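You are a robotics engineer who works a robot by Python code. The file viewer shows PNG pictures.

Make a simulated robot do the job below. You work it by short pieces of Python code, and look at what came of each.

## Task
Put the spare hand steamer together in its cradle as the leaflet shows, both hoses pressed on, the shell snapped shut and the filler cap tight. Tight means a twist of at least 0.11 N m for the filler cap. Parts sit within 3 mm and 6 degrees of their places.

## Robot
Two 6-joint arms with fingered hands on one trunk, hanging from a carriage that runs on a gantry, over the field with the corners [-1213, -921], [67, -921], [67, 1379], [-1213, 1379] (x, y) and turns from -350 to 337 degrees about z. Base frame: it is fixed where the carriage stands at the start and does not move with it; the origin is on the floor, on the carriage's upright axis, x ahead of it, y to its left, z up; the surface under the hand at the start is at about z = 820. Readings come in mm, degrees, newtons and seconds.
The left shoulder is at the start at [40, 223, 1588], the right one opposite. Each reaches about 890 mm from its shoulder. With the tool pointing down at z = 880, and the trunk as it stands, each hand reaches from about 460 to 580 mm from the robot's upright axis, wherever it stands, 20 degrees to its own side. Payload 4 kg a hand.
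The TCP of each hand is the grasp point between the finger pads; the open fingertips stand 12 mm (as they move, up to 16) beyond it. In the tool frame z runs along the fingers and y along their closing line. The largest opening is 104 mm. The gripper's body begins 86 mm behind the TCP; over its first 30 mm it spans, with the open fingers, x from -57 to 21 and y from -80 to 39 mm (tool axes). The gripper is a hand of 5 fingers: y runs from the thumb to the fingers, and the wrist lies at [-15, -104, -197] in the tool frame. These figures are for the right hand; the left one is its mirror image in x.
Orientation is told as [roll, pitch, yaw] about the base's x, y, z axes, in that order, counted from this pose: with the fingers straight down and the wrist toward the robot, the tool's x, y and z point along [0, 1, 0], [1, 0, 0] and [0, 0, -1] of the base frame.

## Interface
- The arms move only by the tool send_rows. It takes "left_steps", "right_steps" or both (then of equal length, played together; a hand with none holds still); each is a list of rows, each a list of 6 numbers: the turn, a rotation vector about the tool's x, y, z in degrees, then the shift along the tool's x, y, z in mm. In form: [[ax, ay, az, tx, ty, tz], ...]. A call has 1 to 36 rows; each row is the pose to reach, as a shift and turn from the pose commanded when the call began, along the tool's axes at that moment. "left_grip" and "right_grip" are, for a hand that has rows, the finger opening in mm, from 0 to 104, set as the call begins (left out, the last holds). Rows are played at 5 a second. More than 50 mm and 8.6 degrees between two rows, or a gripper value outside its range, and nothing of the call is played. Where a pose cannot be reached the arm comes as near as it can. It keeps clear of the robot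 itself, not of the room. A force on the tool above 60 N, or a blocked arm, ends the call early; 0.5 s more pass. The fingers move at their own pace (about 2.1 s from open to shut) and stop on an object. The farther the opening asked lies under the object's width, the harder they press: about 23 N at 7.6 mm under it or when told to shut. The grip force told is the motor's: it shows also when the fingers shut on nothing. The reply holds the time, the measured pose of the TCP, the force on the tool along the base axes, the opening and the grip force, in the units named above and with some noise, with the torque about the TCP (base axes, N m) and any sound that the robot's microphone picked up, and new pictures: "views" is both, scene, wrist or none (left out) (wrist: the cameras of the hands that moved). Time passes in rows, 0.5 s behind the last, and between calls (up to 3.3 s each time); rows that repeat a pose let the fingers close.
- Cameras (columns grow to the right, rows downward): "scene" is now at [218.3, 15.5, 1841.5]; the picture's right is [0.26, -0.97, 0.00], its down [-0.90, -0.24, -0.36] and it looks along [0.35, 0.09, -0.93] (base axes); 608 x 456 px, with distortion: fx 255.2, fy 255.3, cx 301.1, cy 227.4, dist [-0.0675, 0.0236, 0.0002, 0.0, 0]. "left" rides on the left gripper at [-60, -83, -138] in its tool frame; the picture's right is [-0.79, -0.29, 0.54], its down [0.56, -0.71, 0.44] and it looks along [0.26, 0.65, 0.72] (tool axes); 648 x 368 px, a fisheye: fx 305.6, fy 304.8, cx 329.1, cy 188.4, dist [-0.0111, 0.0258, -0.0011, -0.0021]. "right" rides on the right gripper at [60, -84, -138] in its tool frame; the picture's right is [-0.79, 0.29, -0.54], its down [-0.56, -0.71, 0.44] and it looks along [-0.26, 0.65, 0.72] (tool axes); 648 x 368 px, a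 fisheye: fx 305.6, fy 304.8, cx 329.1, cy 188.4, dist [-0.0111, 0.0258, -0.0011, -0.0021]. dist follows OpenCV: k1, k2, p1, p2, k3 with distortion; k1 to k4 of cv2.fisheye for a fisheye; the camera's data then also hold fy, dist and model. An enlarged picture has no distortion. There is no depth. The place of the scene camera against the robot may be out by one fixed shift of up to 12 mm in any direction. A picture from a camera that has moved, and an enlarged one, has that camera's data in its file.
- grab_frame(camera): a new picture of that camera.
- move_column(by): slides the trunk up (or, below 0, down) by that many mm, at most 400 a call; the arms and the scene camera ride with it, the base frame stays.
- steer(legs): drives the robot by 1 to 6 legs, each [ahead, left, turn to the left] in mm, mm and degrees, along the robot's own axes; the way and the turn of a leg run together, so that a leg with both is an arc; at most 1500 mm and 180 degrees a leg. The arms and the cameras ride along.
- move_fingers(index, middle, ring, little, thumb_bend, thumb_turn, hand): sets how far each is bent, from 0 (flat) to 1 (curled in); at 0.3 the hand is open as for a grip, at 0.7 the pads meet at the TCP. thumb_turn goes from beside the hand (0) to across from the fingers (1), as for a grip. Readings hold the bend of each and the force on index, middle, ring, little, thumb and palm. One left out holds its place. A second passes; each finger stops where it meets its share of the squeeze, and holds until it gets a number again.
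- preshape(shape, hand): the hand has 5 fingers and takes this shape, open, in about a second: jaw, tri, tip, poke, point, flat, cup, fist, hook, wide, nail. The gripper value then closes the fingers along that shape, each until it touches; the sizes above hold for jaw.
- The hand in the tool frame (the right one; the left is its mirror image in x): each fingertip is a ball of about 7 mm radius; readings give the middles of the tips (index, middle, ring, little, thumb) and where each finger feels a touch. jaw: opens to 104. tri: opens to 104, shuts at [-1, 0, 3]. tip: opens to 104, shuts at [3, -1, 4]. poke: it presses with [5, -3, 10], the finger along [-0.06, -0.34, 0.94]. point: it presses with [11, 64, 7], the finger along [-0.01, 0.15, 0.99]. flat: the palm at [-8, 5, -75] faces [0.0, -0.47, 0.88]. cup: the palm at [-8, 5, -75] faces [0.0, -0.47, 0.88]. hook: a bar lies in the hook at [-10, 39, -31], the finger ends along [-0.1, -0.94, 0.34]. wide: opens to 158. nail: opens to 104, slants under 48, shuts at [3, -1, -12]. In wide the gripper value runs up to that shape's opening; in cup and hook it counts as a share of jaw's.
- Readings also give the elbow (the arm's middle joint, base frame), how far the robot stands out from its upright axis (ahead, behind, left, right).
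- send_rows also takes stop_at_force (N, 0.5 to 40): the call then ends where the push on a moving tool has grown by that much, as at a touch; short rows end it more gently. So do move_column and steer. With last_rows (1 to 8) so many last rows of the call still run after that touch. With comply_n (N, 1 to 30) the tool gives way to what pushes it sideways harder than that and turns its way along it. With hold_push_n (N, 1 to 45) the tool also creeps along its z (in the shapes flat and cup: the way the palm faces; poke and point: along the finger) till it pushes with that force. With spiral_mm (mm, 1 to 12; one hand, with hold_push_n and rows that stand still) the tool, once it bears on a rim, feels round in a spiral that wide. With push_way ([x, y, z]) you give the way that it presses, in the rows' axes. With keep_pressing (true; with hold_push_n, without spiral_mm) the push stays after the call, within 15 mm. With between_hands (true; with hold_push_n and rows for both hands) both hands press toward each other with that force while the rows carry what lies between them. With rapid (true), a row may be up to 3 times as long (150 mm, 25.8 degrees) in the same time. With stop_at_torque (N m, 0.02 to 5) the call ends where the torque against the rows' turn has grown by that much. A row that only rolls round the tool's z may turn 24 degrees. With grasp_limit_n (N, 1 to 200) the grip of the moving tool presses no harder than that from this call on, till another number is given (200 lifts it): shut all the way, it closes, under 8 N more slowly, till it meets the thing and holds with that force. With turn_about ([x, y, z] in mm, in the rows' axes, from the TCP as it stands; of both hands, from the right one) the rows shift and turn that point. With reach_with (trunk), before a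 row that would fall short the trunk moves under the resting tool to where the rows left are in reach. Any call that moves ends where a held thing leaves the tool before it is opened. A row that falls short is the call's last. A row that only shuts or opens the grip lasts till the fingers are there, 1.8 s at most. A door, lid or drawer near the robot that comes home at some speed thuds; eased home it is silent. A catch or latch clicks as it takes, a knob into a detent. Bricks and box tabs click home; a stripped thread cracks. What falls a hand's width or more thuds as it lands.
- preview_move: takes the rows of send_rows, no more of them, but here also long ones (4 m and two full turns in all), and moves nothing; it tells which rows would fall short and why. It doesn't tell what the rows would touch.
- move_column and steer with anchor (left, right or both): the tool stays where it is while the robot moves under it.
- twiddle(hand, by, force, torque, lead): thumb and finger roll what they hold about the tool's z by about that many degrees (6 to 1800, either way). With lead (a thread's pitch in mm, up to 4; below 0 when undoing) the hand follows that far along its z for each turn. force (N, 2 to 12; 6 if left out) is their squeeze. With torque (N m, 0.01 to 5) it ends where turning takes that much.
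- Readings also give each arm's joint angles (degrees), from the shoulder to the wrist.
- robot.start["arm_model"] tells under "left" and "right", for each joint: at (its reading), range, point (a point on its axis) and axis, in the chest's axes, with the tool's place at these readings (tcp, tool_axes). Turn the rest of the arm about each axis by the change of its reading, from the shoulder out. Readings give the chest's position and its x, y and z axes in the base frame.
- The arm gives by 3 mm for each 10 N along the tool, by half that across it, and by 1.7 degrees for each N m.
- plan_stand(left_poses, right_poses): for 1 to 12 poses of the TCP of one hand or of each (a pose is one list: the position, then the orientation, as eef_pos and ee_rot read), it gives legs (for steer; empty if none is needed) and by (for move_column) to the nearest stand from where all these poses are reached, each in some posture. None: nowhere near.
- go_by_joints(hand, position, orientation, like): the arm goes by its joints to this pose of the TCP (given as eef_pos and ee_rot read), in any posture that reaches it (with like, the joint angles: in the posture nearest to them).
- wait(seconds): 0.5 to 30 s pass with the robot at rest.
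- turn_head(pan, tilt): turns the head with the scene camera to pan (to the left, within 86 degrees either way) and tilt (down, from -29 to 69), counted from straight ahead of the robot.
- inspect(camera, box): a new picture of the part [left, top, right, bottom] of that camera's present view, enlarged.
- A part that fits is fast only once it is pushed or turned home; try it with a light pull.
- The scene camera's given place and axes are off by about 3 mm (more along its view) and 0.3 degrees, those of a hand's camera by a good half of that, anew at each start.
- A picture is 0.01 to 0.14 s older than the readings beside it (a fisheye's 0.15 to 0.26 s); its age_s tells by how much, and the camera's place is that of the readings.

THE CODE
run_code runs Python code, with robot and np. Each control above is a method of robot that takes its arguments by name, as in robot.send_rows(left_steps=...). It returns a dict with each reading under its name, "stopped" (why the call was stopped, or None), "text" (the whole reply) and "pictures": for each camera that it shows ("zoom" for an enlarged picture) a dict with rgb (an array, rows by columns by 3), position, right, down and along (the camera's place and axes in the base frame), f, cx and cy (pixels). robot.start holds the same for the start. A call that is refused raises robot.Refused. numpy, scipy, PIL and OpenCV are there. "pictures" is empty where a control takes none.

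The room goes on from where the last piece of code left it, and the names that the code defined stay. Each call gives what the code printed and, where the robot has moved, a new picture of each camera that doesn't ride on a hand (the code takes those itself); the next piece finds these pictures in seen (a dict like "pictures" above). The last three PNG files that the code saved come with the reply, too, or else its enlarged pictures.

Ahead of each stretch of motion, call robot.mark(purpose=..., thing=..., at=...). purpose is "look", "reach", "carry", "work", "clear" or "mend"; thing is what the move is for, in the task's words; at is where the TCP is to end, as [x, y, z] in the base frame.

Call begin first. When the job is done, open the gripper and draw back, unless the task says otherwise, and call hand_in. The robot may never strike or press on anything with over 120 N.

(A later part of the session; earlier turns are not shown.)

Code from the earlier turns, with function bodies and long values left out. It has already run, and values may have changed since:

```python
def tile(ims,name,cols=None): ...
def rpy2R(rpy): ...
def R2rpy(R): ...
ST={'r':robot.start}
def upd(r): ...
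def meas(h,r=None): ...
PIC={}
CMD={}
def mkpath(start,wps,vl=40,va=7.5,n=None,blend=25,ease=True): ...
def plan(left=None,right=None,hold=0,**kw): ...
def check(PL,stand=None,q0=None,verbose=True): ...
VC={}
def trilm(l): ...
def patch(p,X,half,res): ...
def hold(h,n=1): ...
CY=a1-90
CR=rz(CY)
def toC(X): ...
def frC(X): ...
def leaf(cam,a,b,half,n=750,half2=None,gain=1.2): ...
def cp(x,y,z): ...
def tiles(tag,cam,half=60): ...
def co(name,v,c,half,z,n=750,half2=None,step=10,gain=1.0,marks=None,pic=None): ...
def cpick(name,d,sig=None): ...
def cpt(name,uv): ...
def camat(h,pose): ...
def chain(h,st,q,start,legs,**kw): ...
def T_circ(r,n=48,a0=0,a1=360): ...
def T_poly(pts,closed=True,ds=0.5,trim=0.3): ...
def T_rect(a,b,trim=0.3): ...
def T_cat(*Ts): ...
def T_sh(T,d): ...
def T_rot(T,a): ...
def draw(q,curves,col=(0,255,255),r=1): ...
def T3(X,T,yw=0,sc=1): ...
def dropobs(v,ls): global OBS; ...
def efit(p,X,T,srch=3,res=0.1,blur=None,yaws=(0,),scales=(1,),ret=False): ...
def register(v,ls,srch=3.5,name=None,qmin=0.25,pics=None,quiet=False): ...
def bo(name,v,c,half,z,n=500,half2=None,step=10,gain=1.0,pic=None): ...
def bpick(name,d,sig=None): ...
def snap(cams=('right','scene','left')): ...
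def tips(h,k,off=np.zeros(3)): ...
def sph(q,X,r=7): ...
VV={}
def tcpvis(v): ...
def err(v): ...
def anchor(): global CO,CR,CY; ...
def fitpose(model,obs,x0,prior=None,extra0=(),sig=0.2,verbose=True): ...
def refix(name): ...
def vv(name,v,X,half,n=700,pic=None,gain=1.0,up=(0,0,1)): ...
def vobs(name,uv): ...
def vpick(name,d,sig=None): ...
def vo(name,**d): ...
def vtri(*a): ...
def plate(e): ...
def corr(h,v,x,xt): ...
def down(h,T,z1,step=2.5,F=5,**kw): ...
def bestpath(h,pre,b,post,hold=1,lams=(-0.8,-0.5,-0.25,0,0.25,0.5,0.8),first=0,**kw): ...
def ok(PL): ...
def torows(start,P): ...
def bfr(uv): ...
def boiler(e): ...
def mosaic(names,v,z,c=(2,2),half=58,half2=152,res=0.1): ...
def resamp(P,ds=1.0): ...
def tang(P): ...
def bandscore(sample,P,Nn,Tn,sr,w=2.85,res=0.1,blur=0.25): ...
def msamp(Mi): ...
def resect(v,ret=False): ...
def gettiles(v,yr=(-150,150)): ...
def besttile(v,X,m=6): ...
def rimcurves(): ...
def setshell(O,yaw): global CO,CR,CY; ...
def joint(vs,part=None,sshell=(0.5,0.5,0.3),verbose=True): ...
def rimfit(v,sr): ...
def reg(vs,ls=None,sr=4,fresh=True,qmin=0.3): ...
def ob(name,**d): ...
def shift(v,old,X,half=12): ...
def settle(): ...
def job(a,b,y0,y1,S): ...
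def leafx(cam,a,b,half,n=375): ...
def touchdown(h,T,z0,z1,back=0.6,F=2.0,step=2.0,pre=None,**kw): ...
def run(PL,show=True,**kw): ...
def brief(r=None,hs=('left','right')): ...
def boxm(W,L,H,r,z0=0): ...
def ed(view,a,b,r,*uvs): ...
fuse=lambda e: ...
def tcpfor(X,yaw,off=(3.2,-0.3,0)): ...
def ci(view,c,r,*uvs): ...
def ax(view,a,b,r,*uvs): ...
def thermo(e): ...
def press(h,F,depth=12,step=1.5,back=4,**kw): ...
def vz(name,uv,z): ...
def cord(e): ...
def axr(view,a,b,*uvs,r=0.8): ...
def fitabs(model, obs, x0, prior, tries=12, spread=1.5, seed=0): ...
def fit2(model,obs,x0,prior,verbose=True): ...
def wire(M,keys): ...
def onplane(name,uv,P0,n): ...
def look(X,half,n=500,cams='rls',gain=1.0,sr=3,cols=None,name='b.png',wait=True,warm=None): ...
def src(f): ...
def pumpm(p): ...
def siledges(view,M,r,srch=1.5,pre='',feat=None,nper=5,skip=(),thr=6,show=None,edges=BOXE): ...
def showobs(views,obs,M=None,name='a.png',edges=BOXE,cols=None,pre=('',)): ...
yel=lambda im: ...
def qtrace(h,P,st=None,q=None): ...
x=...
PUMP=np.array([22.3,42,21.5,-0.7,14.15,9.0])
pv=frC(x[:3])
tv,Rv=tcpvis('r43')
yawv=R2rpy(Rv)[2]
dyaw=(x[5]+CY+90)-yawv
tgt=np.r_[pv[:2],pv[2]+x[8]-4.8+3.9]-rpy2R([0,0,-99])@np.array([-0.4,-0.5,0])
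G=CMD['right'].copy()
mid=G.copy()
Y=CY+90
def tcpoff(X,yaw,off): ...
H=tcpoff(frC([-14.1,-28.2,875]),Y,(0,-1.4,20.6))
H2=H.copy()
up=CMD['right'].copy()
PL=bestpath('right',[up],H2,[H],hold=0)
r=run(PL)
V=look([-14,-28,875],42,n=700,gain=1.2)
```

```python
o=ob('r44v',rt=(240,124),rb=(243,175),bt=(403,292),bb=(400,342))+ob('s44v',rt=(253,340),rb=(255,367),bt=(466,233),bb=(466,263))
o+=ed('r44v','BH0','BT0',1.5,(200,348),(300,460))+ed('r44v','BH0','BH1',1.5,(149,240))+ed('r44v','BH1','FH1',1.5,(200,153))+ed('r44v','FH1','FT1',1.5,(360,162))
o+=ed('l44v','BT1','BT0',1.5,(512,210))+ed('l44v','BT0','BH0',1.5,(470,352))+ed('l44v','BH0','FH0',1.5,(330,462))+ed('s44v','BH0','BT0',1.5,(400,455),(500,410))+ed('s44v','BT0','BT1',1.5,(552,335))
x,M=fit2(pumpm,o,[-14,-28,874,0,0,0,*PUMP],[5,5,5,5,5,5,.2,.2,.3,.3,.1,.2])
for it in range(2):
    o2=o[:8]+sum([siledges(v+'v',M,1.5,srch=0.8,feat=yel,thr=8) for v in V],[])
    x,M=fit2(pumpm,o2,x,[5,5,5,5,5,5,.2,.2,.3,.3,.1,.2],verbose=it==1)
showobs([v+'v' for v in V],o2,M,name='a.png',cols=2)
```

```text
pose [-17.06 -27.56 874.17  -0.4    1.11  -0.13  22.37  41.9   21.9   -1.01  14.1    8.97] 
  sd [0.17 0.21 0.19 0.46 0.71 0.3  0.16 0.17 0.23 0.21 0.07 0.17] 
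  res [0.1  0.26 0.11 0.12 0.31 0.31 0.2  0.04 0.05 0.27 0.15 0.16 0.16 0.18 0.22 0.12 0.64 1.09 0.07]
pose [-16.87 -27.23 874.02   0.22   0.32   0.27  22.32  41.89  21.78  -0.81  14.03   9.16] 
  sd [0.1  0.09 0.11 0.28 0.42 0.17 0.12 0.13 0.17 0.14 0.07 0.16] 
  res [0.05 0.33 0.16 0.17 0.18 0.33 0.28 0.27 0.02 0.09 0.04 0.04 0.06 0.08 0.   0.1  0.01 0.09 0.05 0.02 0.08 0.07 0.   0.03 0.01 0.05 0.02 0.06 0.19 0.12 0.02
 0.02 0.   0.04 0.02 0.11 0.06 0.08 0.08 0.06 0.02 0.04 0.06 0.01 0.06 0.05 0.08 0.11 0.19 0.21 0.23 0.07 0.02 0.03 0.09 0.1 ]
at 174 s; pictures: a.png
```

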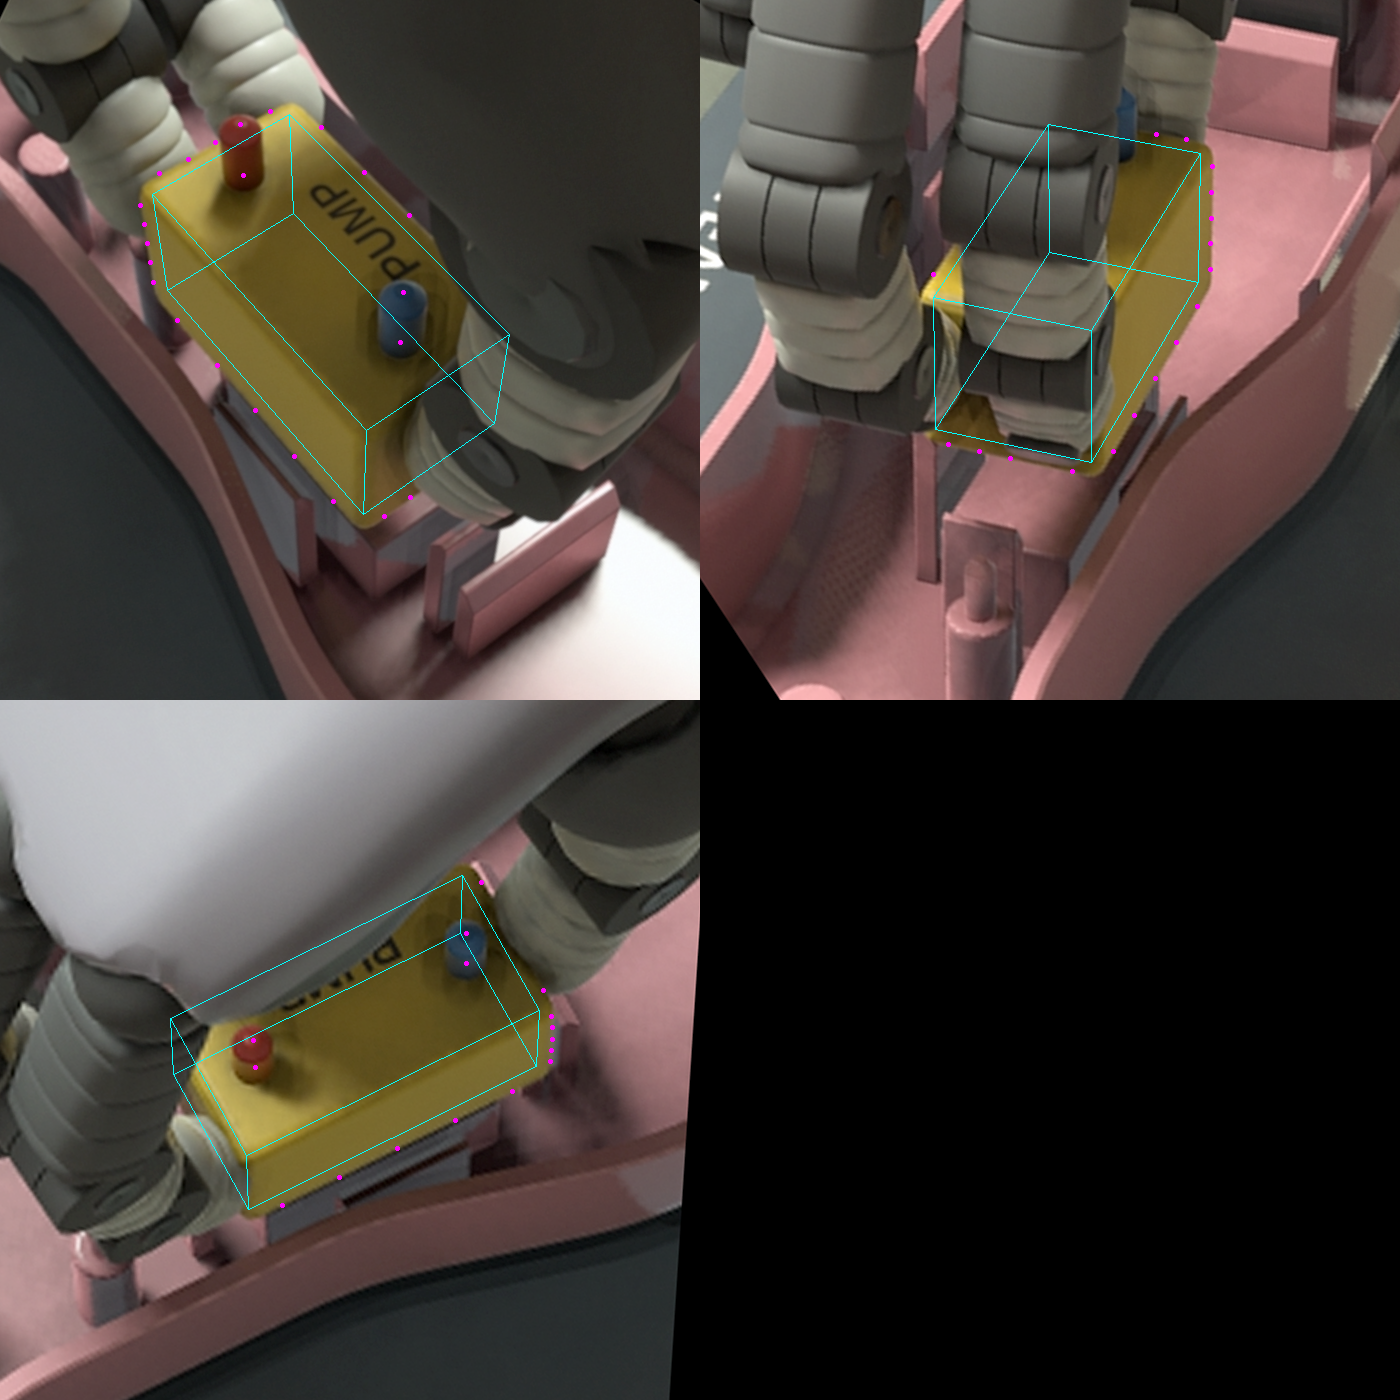

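```python
PUMP=x[6:].copy(); xp=x.copy()
T=corr('right',V[0],x,[-14.1,-28.2,857,0,0,0]); print(T)
r=touchdown('right',T,T[2]+13,T[2]+0.9,back=0.3,F=3)
print(r['stopped'],r['right_touch'],CMD['right'][2]-T[2])
```

```text
[423.52 201.4  878.57  -0.32   0.22  71.09]
t 175.5 stopped:  | base [3.5, 326.5, 24.7] z 1496.4
  right [424.0, 200.6, 877.3] [-0.5, 0.3, 71.3] F [1.0, 1.2, -0.7] open 35.9 grip 14.9 m-c [ 0.5 -0.8 -2.6]
  + right_touch [[7.7, 19.8, 4.1], [-9.9, 19.8, 4.1], None, None, [0.4, -21.5, 2.3]]
None [[7.7, 19.8, 4.1], [-9.9, 19.8, 4.1], None, None, [0.4, -21.5, 2.3]] 1.2999999999999545
at 176 s; pictures: scene
```

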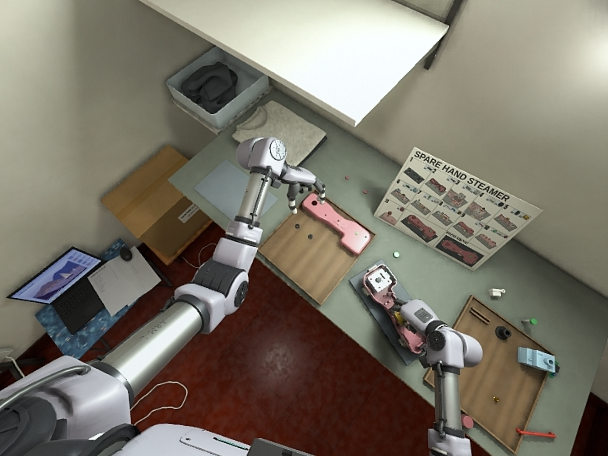

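```python
robot.mark(purpose='work',thing='pump',at=[float(v) for v in T[:3]])
r=press('right',16,depth=9,back=4,right_grip=0,grasp_limit_n=25)
print(r['text'][-700:])
```

```text
t 177.4 stopped: stopped in row 7 (right hand): the force on the tool changed by as much as was asked; the commanded pose now l | base [3.5, 326.5, 24.7] z 1496.3
  right [424.5, 204.5, 876.8] [-0.6, 0.0, 71.3] F [-1.1, -0.7, 2.3] open 33.0 grip 23.0 m-c [0. 0. 0.]
  + right_touch [[8.1, 18.4, 4.2], [-10.1, 19.7, 3.0], None, None, [0.0, -23.1, 3.2]]
0, -27.3, 3.2]]
right_touch: [[8.1, 18.4, 4.2], [-10.1, 19.7, 3.0], -, -, [0.0, -23.1, 3.2]]
right_joint angles: [-18.1, 17.6, 0.0, 100.7, 46.1, -56.8, -54.3]
right_elbow: [110.3, 15.3, 1180.2]
right joints allow a turn about the tool's z of: [210.0, -110.0]
trunk travel left (down, up): [-670.0, 130.0]
robot x, y, heading: [3.5, 326.5, 24.7]
stands out: [643.0, 94.0, 283.0, 426.0]
chest position: [3.2, 327.4, 1496.3]
chest axes: [[0.9088, 0.4171, -0.0001], [-0.4171, 0.9088, -0.0001], [0.0, 0.0001, 1.0]]
head pan, tilt: [14.9, 68.8]
stopped in row 7 (right hand): the force on the tool changed by as much as was asked; the commanded pose now lies on the row's line, as far along as the tool got
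at 177 s; pictures: scene
```

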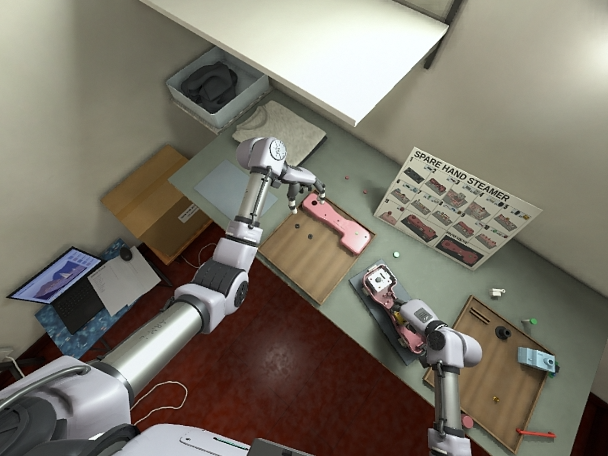

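```python
print([l for l in r['text'].split('\n') if 'heard' in l or 'sound' in l], r['right_fingertips'], r['right_finger forces'])
V=look([-14,-28,868],42,n=660,gain=1.2); print(err(V[0]))
o=sum([siledges(v+'v',{**M,**{k:w+np.array([2.8,-1,-17]) for k,w in M.items() if np.ndim(w)==1}},1.5,srch=2.5,feat=yel,thr=10) for v in V],[])
x,M=fit2(pumpm,o,[-14,-28,857,0,0,0,*PUMP],[5,5,5,5,5,5,.05,.05,.05,.05,.05,.05])
showobs([v+'v' for v in V],o,M,name='b.png')
```

```text
[] [[8.3, 24.3, 3.8], [-9.1, 24.6, 2.6], [-27.6, -4.7, -66.8], [-43.6, -6.5, -71.1], [-1.0, -27.3, 3.2]] [11.5, 11.3, 0.1, 0.0, 23.1, 0.0]
snap 45
r45 [ 0.85 -1.4  -0.46  0.01 -0.02 -0.13] rim 63/91 0.14 marks [0.19 0.67]
l45 [-0.96  1.63 -0.23 -0.02  0.1  -0.07] rim 199/208 0.09 marks [0.2  0.14 0.09]
s45 [ 0.17 -0.15 -0.02 -0.01 -0.01  0.02] rim 183/187 0.06 marks [0.3]
shell [443.03 224.26   0.  ] -18.48
[-0.44 -0.89  0.51]
pose [-13.79 -27.68 857.52   0.39  -1.61   0.14  22.29  41.88  21.77  -0.81  14.03   9.16] 
  sd [0.17 0.14 0.14 0.78 0.74 0.53 0.05 0.05 0.05 0.05 0.05 0.05] 
  res [0.53 0.11 0.06 0.13 0.19 0.07 0.04 0.14 0.45 0.05 0.36 1.36 0.   0.2  0.24 0.04 0.4  0.42]
at 178 s; pictures: scene, b.png
```

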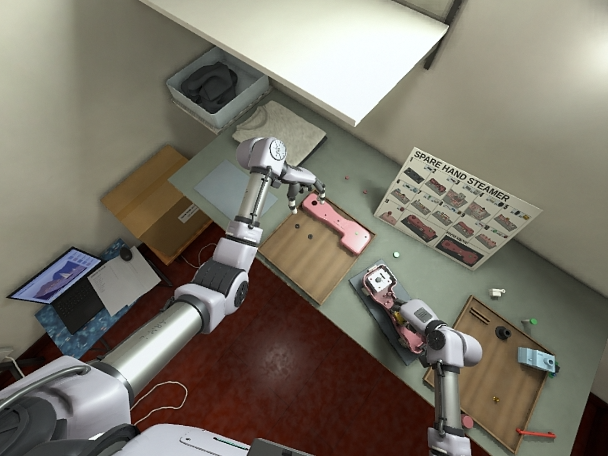

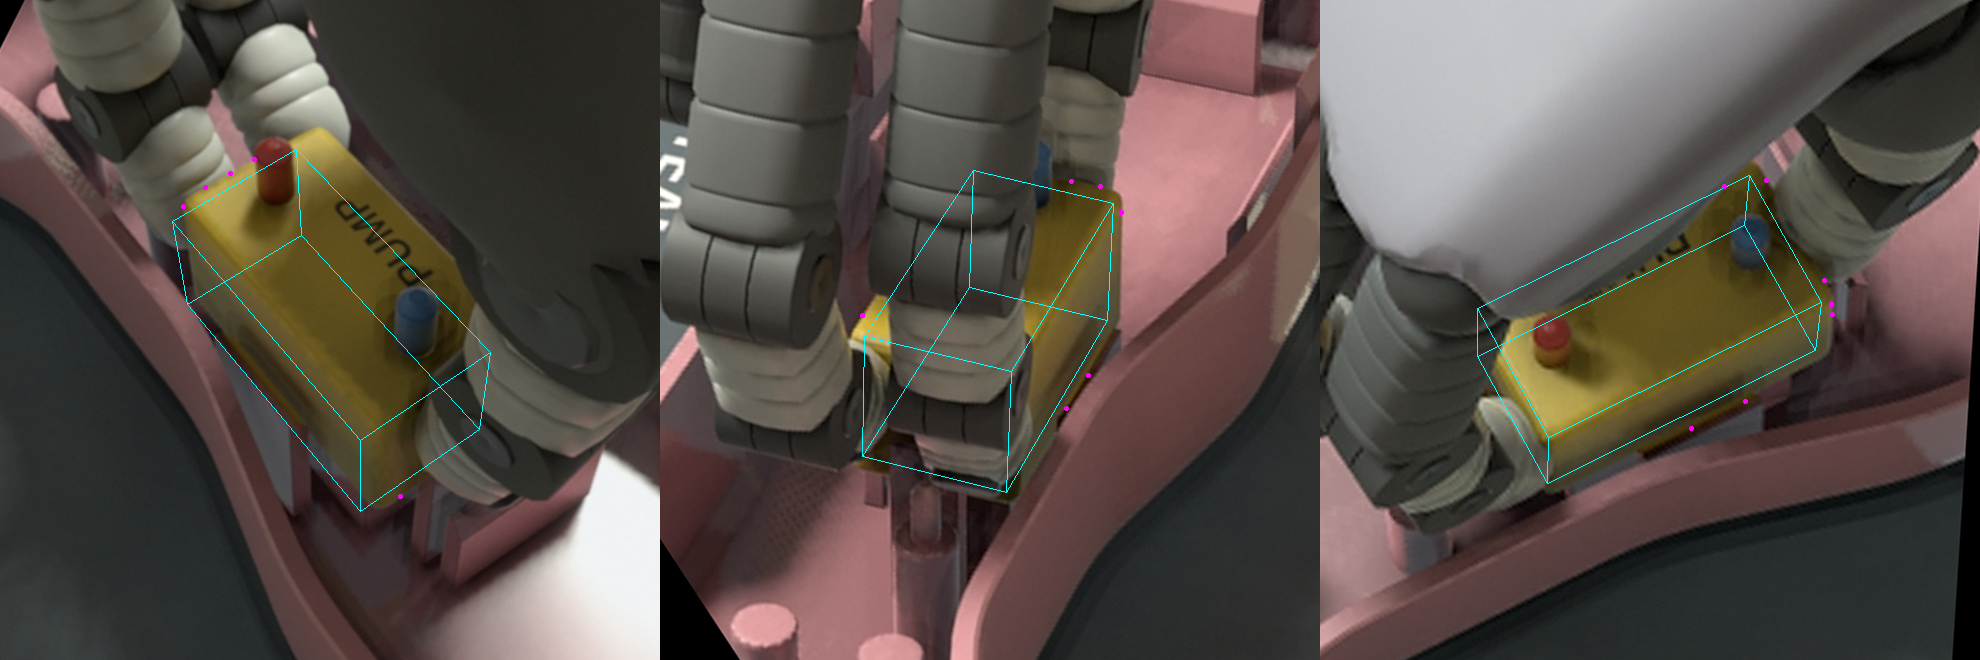

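```python
robot.mark(purpose='clear',thing='pump',at=[float(v) for v in CMD['right'][:3]+[0,0,35]])
r=run(hold('right',1),right_grip=47,grasp_limit_n=200)
POKE=np.array([5,-3,10.])
Pp=tcpoff(frC([-14,-29,879+24]),Y,POKE); up=CMD['right'].copy(); up[2]+=22
r=run(plan(right=[up,Pp],vl=20))
r=upd(robot.preshape(shape='poke',hand='right')); brief(); print(r['right_fingertips'])
V=look([-14,-28,884],42,n=660,gain=1.2); print(err(V[0]))
k=int(V[0][1:]); tv,Rv=tcpvis(V[0]); tip=tv+Rv@np.array(r['right_fingertips'][0]); print(toC(tip))
tile([draw(VV[v+'v'][1],[sph(VV[v+'v'][1],tip)]) for v in V],'b.png')
```

```text
t 179.4 stopped:  | base [3.5, 326.4, 24.6] z 1496.4
  right [424.2, 200.4, 876.2] [-0.2, 0.4, 71.4] F [-1.3, -3.5, 1.5] open 47.8 grip 0.0 m-c [-0.3 -4.1 -0.6]
  + right_mean force [-0.52, -1.24, 1.34]
  + right_touch [[6.9, 35.9, 5.0], None, None, None, None]
t 180.7 stopped:  | base [3.5, 326.5, 24.7] z 1496.4
  right [425.0, 200.1, 911.9] [0.2, 0.1, 71.3] F [0.1, 0.4, 0.2] open 48.3 grip 0.0 m-c [-1.3 -2.3 -1.1]
t 182.3 stopped:  | base [3.5, 326.5, 24.7] z 1496.4
  left [471.5, 635.5, 1059.3] [-27.9, 3.7, -23.4] F [-0.6, -0.3, 0.2] open 71.8 grip 0.1 m-c [-0.2  0.7  1.6]
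  right [425.2, 199.9, 911.8] [0.1, 0.1, 71.3] F [0.3, -0.6, 0.2] open 0.0 grip 0.0 m-c [-1.1 -2.5 -1.2]
[[4.5, -6.7, 0.7], [-10.2, -3.1, -42.4], [-26.4, -6.8, -50.2], [-42.3, -9.1, -54.9], [15.4, 2.4, -34.5]]
snap 46
r46 [-2.04 -1.34 -0.19 -0.01  0.09  0.18] rim 133/140 0.07 marks [0.84 0.29 0.04 0.78 0.89]
l46 [-0.2   1.52 -0.18 -0.01  0.07 -0.09] rim 239/253 0.07 marks [0.2  0.17 0.09 0.61]
s46 [ 0.58 -0.31  0.03 -0.01 -0.03 -0.02] rim 202/216 0.06 marks [0.25 0.14]
shell [443.62 224.59   0.  ] -18.65
[-2.7  -1.24 -0.77]
[-16.01 -35.29 911.58]
at 183 s; pictures: scene, b.png
```

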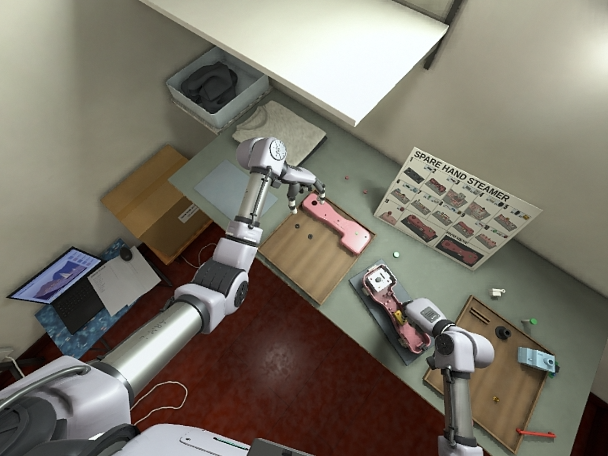

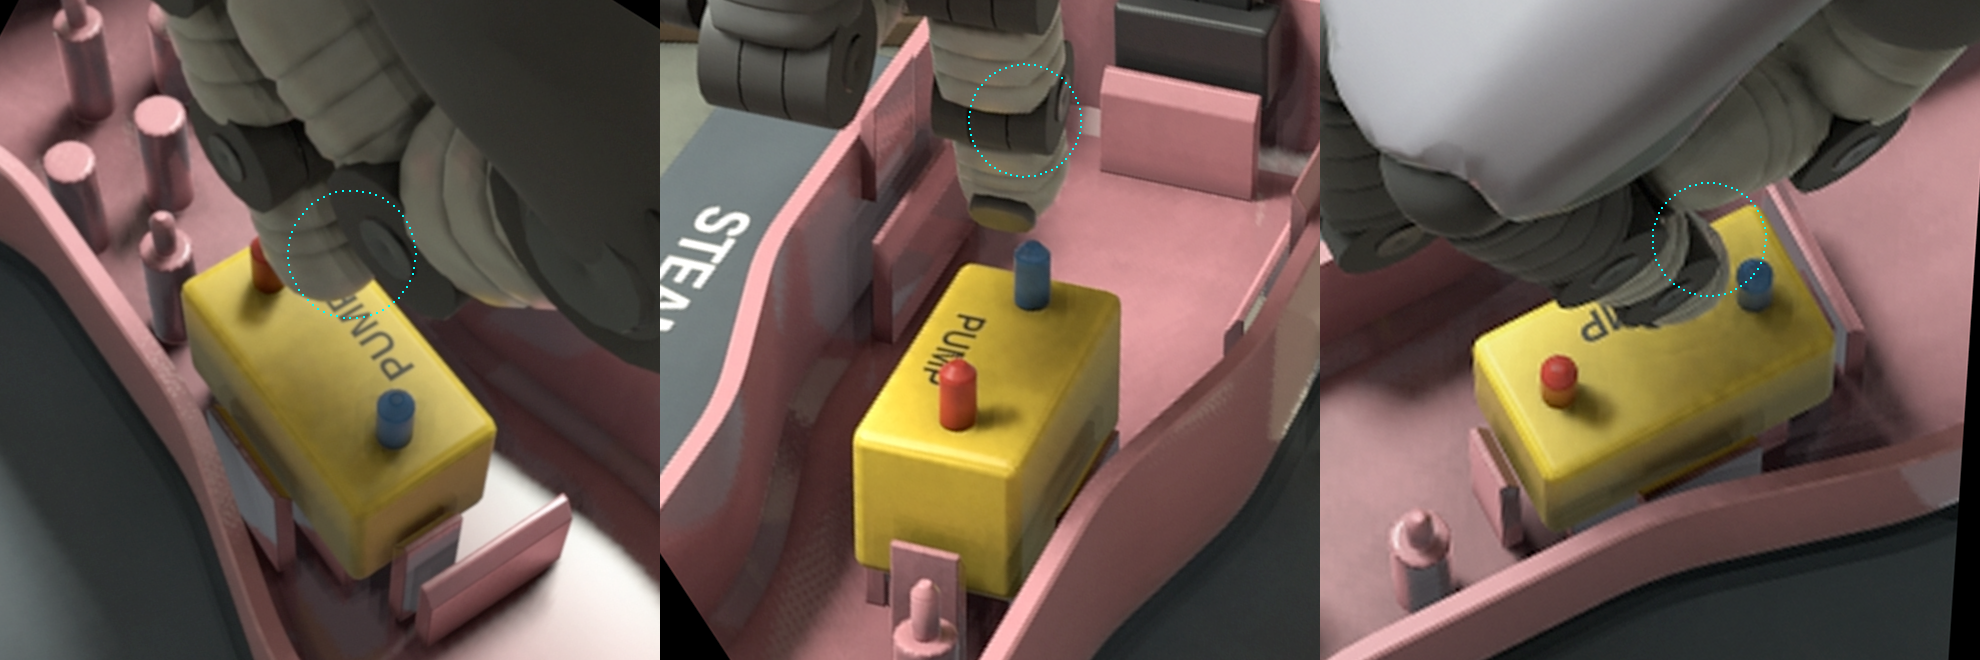

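```python
r=ST['r']; print(r['right_fingertips'],r['right_bend'],meas('right')[0]-CMD['right'][:3])
tip=tv+Rv@np.array(r['right_fingertips'][0]); print(toC(tip))
ims=[draw(VV[v+'v'][1],[sph(VV[v+'v'][1],tip)]) for v in V]
ims+=[vv(v+'p',v,frC([46,105,888]),35,n=660,gain=1.3) for v in V]
tile(ims,'b.png',3)
```

```text
[[4.9, -2.4, 3.2], [-10.0, -4.1, -47.2], [-26.0, -6.5, -55.2], [-42.5, -10.6, -61.5], [7.8, -4.0, -39.5]] [0.71, 0.93, 0.95, 0.96, 1.0, 1.0] [-1.06 -2.54 -1.3 ]
[-16.43 -31.   909.06]
at 183 s; pictures: b.png
```

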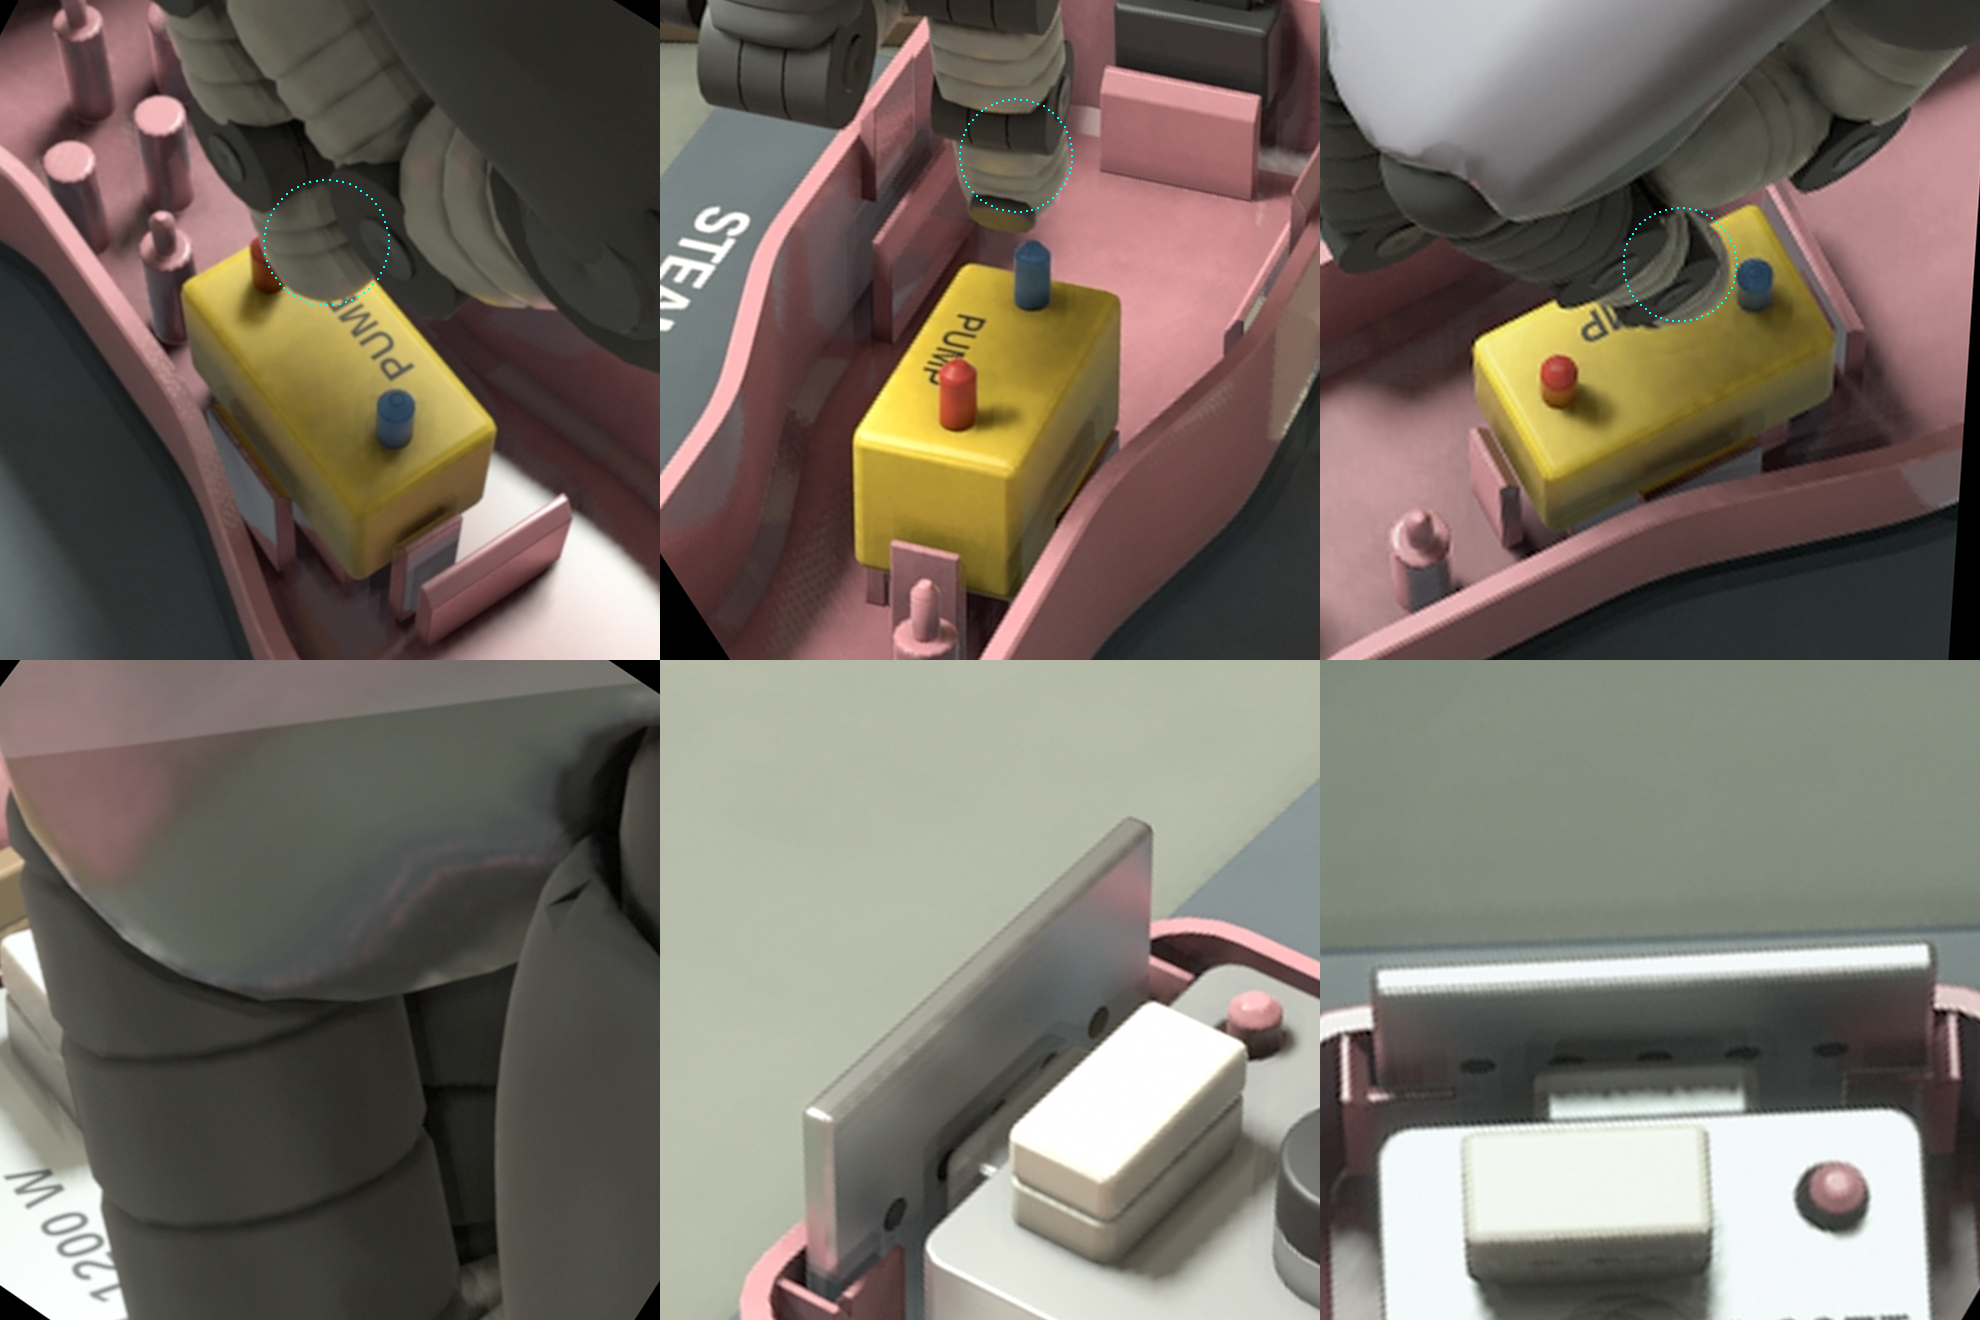

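```python
print(vtri(('l46p',(160,452)),('s46p',(62,320))),vtri(('l46p',(476,164)),('s46p',(608,294))))
def cvec(*d): return CR@np.array(d,float)
def pressgo(h,T,z0,z1,F,after,step=1.5,vl=40,**kw):
    """go to T at height z0, press down toward z1 till F, then run the steps 'after' (base offsets from the stop)"""
    P=list(mkpath(CMD[h],[np.r_[T[:2],z0,T[3:]]],vl=6,va=4,ease=False))
    P+=[np.r_[T[:2],z,T[3:]] for z in np.arange(z0-step,z1-0.01,-step)]
    A=mkpath(P[-1],[P[-1]+np.r_[a,np.zeros(6-len(a))] for a in after],vl=vl); assert len(A)<=8,len(A)
    P=np.r_[P,A]; assert len(P)<=36,len(P)
    r=run({h:P},stop_at_force=F,last_rows=len(A),**kw); print([l for l in r['text'].split('\n') if 'heard' in l or 'stopped' in l or 'touch in' in l]); return r
T=CMD['right'].copy(); T[:3]+=cvec(1.2,1.2,0); zc=T[2]-22.5
robot.mark(purpose='work',thing='pump',at=[float(T[0]),float(T[1]),float(zc)])
d=cvec(46.8+14,105+28,0)
r=pressgo('right',T,zc+2,zc-16,25,[(0,0,44),(d[0],d[1],44)],vl=42)
```

```text
(array([ 47.14, 133.23, 890.65]), array([0.12, 0.12])) (array([ 47.63,  75.37, 890.55]), array([0.09, 0.09]))
t 188.1 stopped:  | base [3.5, 326.5, 24.7] z 1496.4
  right [528.6, 312.6, 930.8] [0.5, -0.2, 71.3] F [-0.2, 0.5, 0.6] open 0.0 grip 0.0 m-c [0. 0. 0.]
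  + a touch in row 14; it went on from row 17 
['a touch in row 14; it went on from row 17']
at 188 s; pictures: scene
```

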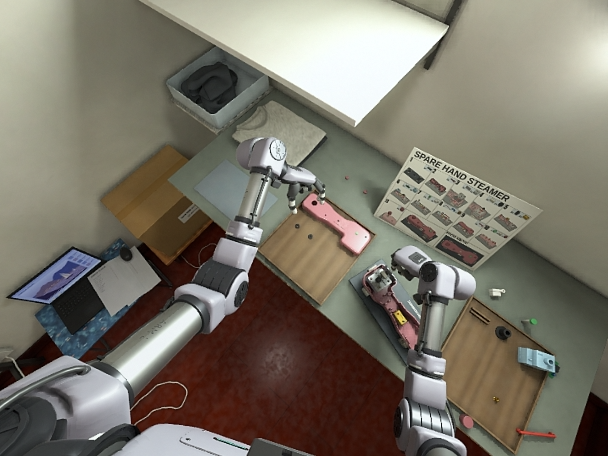

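```python
V=look([47,105,905],35,n=660,gain=1.2); print(err(V[0]))
r=ST['r']; tv,Rv=tcpvis(V[0]); tip=tv+Rv@np.array(r['right_fingertips'][0]); print(toC(tip),r['right_fingertips'][0])
ims=[draw(VV[v+'v'][1],[sph(VV[v+'v'][1],tip)]) for v in V]
tile(ims,'b.png',3)
```

```text
snap 47
r47 [-0.28 -1.1  -0.8   0.07  0.03  0.2 ] rim 159/159 0.07 marks [0.11 0.2 ]
l47 [ 0.01  1.7  -0.31 -0.03  0.05 -0.17] rim 249/267 0.07 marks [0.19 0.32 0.08]
s47 [ 0.29 -0.32  0.22 -0.01 -0.02 -0.  ] rim 211/218 0.07 marks [0.24 0.43 0.18 1.06]
shell [443.39 224.68   0.  ] -18.7
[-1.24  0.85  0.57]
[ 46.34 109.92 928.21] [4.7, -1.1, 3.2]
at 189 s; pictures: scene, b.png
```

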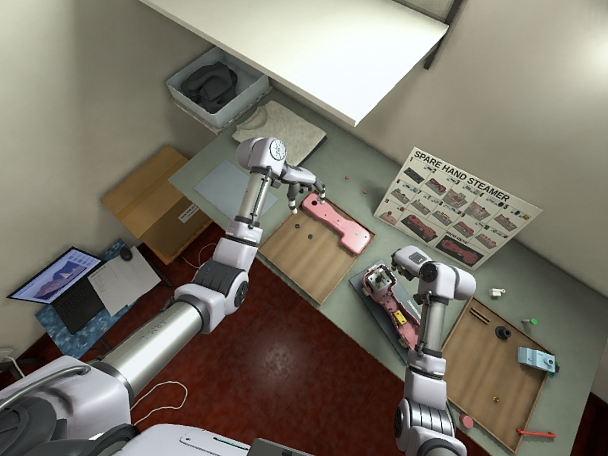

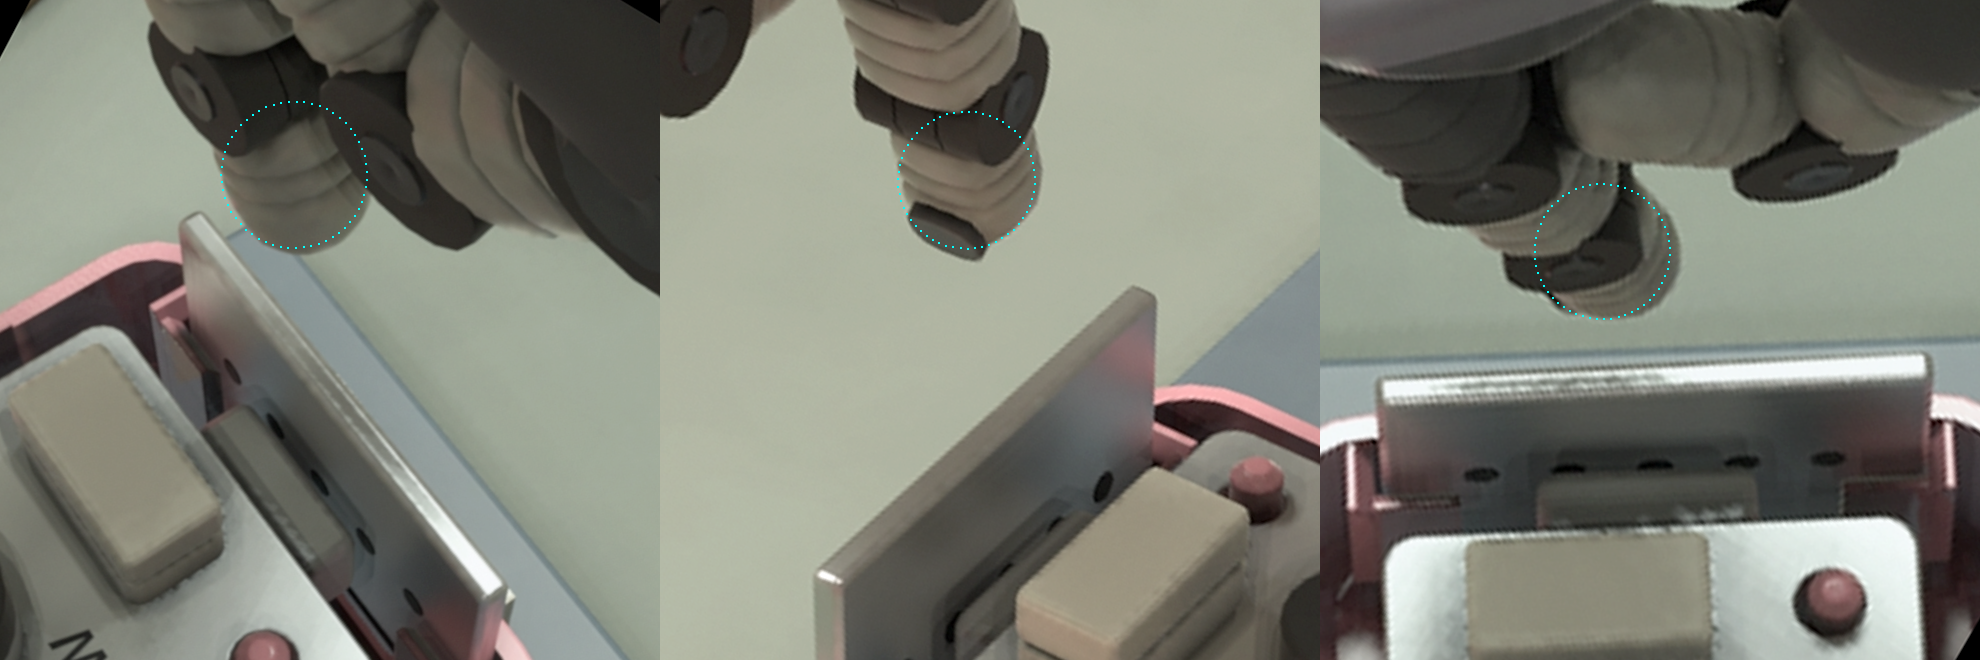

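```python
T=CMD['right'].copy(); T[:3]+=cvec(1.0,-4.5,0); zc=T[2]-30.5
robot.mark(purpose='work',thing='steam plate',at=[float(T[0]),float(T[1]),float(zc)])
r=pressgo('right',T,zc+2,zc-16,25,[(0,0,32)],vl=20)
print(CMD['right'][2]-32-zc)
Pc=T.copy(); Pc[:3]+=cvec(-6-47.4,-143.7-104.3,0); Pc[2]=zc+14; mid=Pc.copy(); mid[2]+=15; mid[:3]+=cvec(8,40,0)
PL=plan(right=[mid,Pc]); check(PL); print(qtrace('right',PL['right']).round(0))
```

```text
t 194.0 stopped:  | base [3.5, 326.5, 24.7] z 1496.4
  right [533.5, 309.0, 929.7] [0.1, -0.7, 71.2] F [0.3, 0.0, -0.2] open 0.0 grip 0.1 m-c [0. 0. 0.]
  + a touch in row 17; it went on from row 18 
['a touch in row 17; it went on from row 18']
-2.599999999999909
right rows 9 margins [ 31.  28.  34.  96.  26. 120.] err 0.0 maxdq 7 qend [-35.  44. 108.  68. -41. -52.] elbow [ 125. -123. 1274.] wrist [ 380.  -15. 1111.]
[[  3.   9.  92.  37. -69. -50.   0.]
 [ -1.  12.  95.  39. -69. -50.   0.]
 [ -6.  16. 100.  43. -67. -48.   0.]
 [-12.  21. 104.  48. -64. -48.   0.]
 [-17.  27. 107.  52. -60. -47.   0.]
 [-24.  33. 109.  57. -54. -46.   0.]
 [-30.  39. 110.  62. -47. -47.   0.]
 [-33.  42. 109.  66. -43. -50.   0.]
 [-35.  44. 108.  68. -41. -52.   0.]]
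at 194 s; pictures: scene
```

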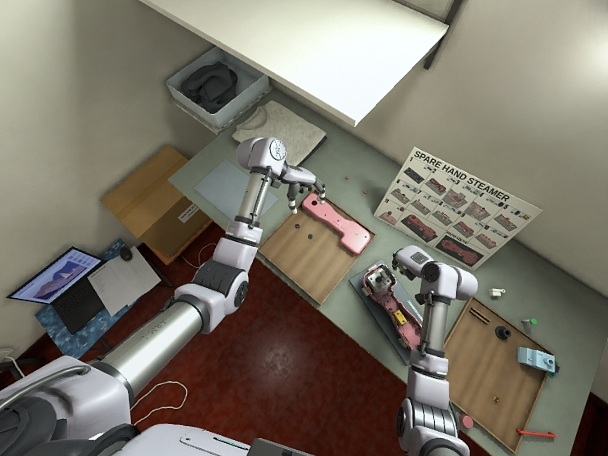

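```python
robot.mark(purpose='work',thing='cord grip',at=[float(Pc[0]),float(Pc[1]),float(zc-10)])
r=run(PL)
V=look([-6,-143,888],35,n=660,gain=1.2); print(err(V[0]))
r=ST['r']; tv,Rv=tcpvis(V[0]); tip=tv+Rv@np.array(r['right_fingertips'][0]); print(toC(tip),r['right_fingertips'][0])
ims=[draw(VV[v+'v'][1],[sph(VV[v+'v'][1],tip)]) for v in V]
tile(ims,'b.png',3)
print(vtri(('l42v',(268,157)),('s42v',(302,178))))
for v in 'ls': vv(v+'48p',v+V[0][1:],frC([47,105,880]),40,n=500)
tile([VV['l48p'][1],VV['s48p'][1]],'c.png')
```

```text
t 196.3 stopped:  | base [3.5, 326.5, 24.7] z 1496.4
  right [397.2, 88.7, 915.1] [0.6, 0.0, 71.2] F [-0.6, -0.1, -0.2] open 0.0 grip 0.0 m-c [-0.8 -1.5  0.8]
snap 48
r48 [-0.49 -0.47 -0.42 -0.08  0.04  0.08] rim 117/147 0.15 marks [0.81 0.24]
l48 [-0.27  1.71 -0.3  -0.02  0.05 -0.16] rim 259/268 0.07 marks [0.14 0.19 0.08 0.74]
s48 [ 0.26 -0.43 -0.31 -0.01 -0.01  0.01] rim 254/254 0.07 marks [0.31 0.13 0.36]
shell [443.52 224.56   0.  ] -18.52
[-1.27 -0.84  1.76]
[  -6.06 -143.12  913.44] [4.6, -0.1, 2.7]
(array([  -6.12, -144.13,  880.08]), array([0.05, 0.05]))
at 197 s; pictures: scene, b.png, c.png
```

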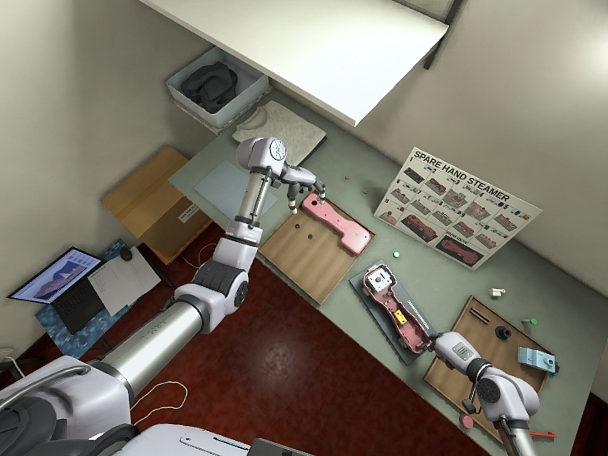

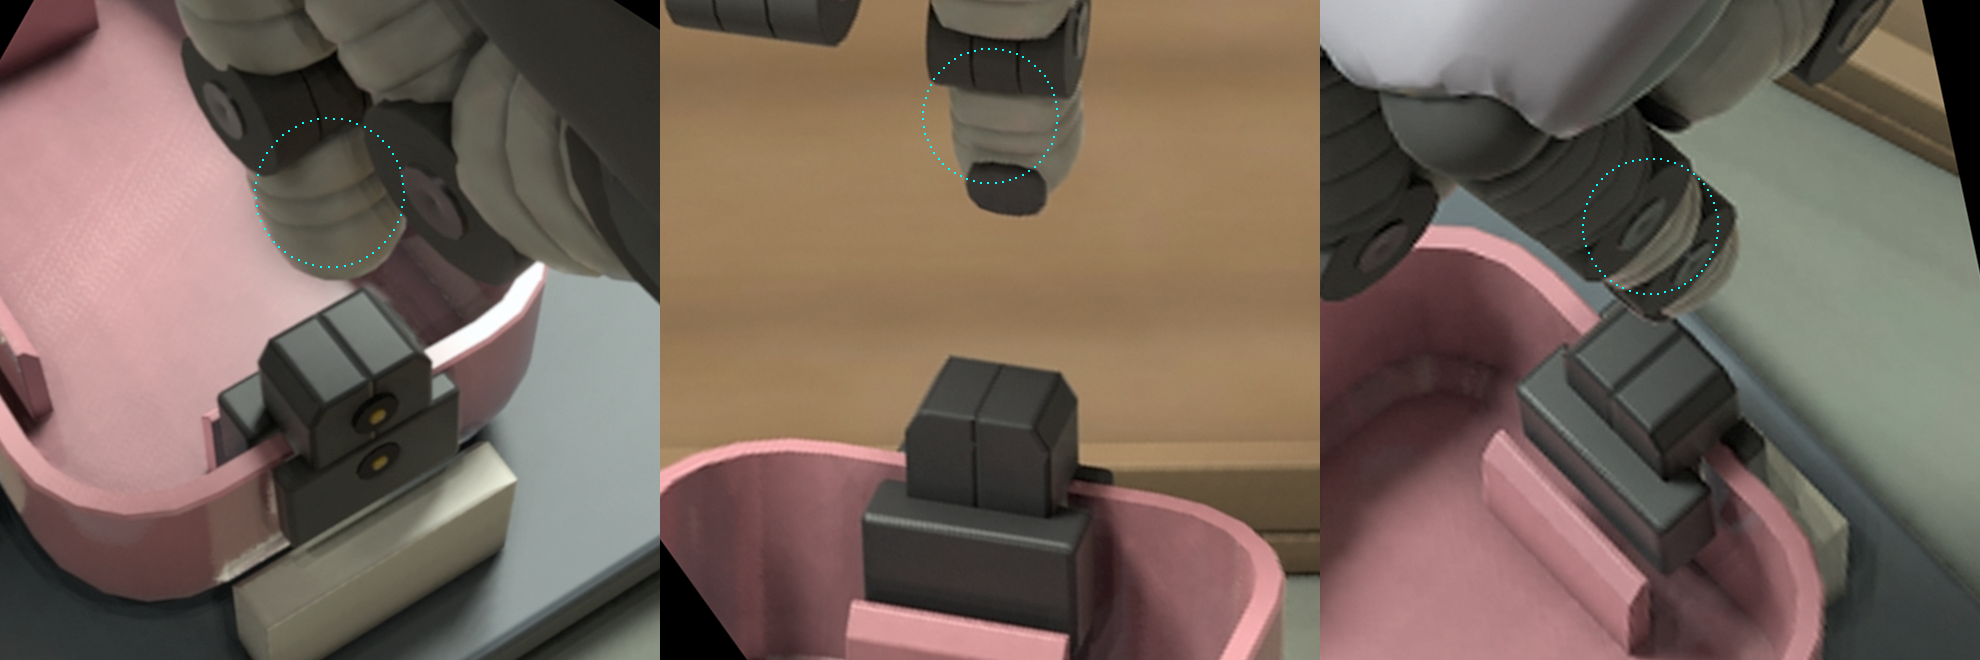

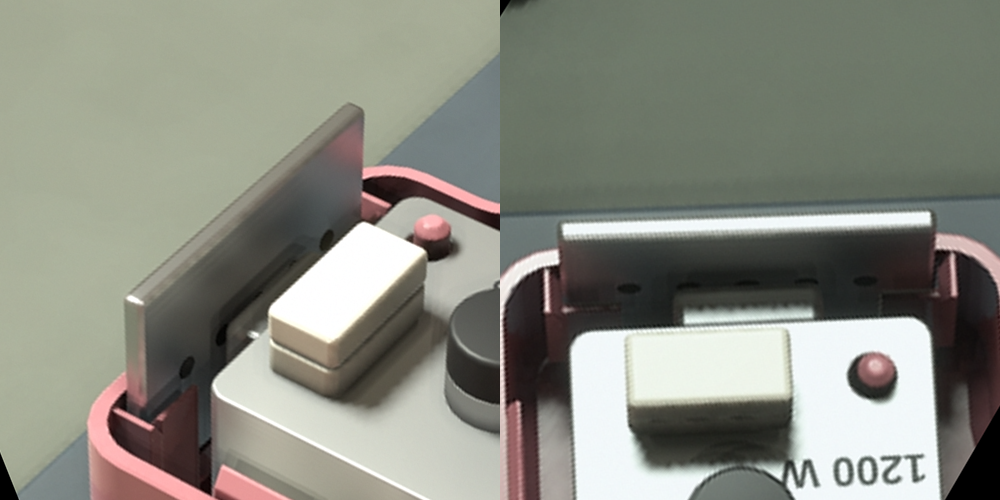

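```python
T=CMD['right'].copy(); T[:3]+=cvec(2.0,0,0); zc=T[2]-24.5
r=pressgo('right',T,zc+2,zc-17,25,[(0,0,35)],vl=20)
settle(); k=snap(('scene','right'))
VC['s%d'%k]=VC['s48'].copy()
tile([vv('s49_tank','s%d'%k,(597,-232,860),60,n=660),vv('r43_tank','r43',(597,-232,860),60,n=660,pic=PIC['r43_tank']),vv('s2_tankv','s2',(597,-232,860),60,n=660,pic=PIC['s2_tank'])],'b.png')
```

```text
t 201.2 stopped:  | base [3.5, 326.5, 24.7] z 1496.4
  right [401.4, 93.8, 925.2] [0.9, -0.4, 71.2] F [0.1, 0.2, 0.2] open 0.0 grip 0.1 m-c [0. 0. 0.]
  + a touch in row 13; it went on from row 17 
['a touch in row 13; it went on from row 17']
snap 49
at 202 s; pictures: scene, b.png
```

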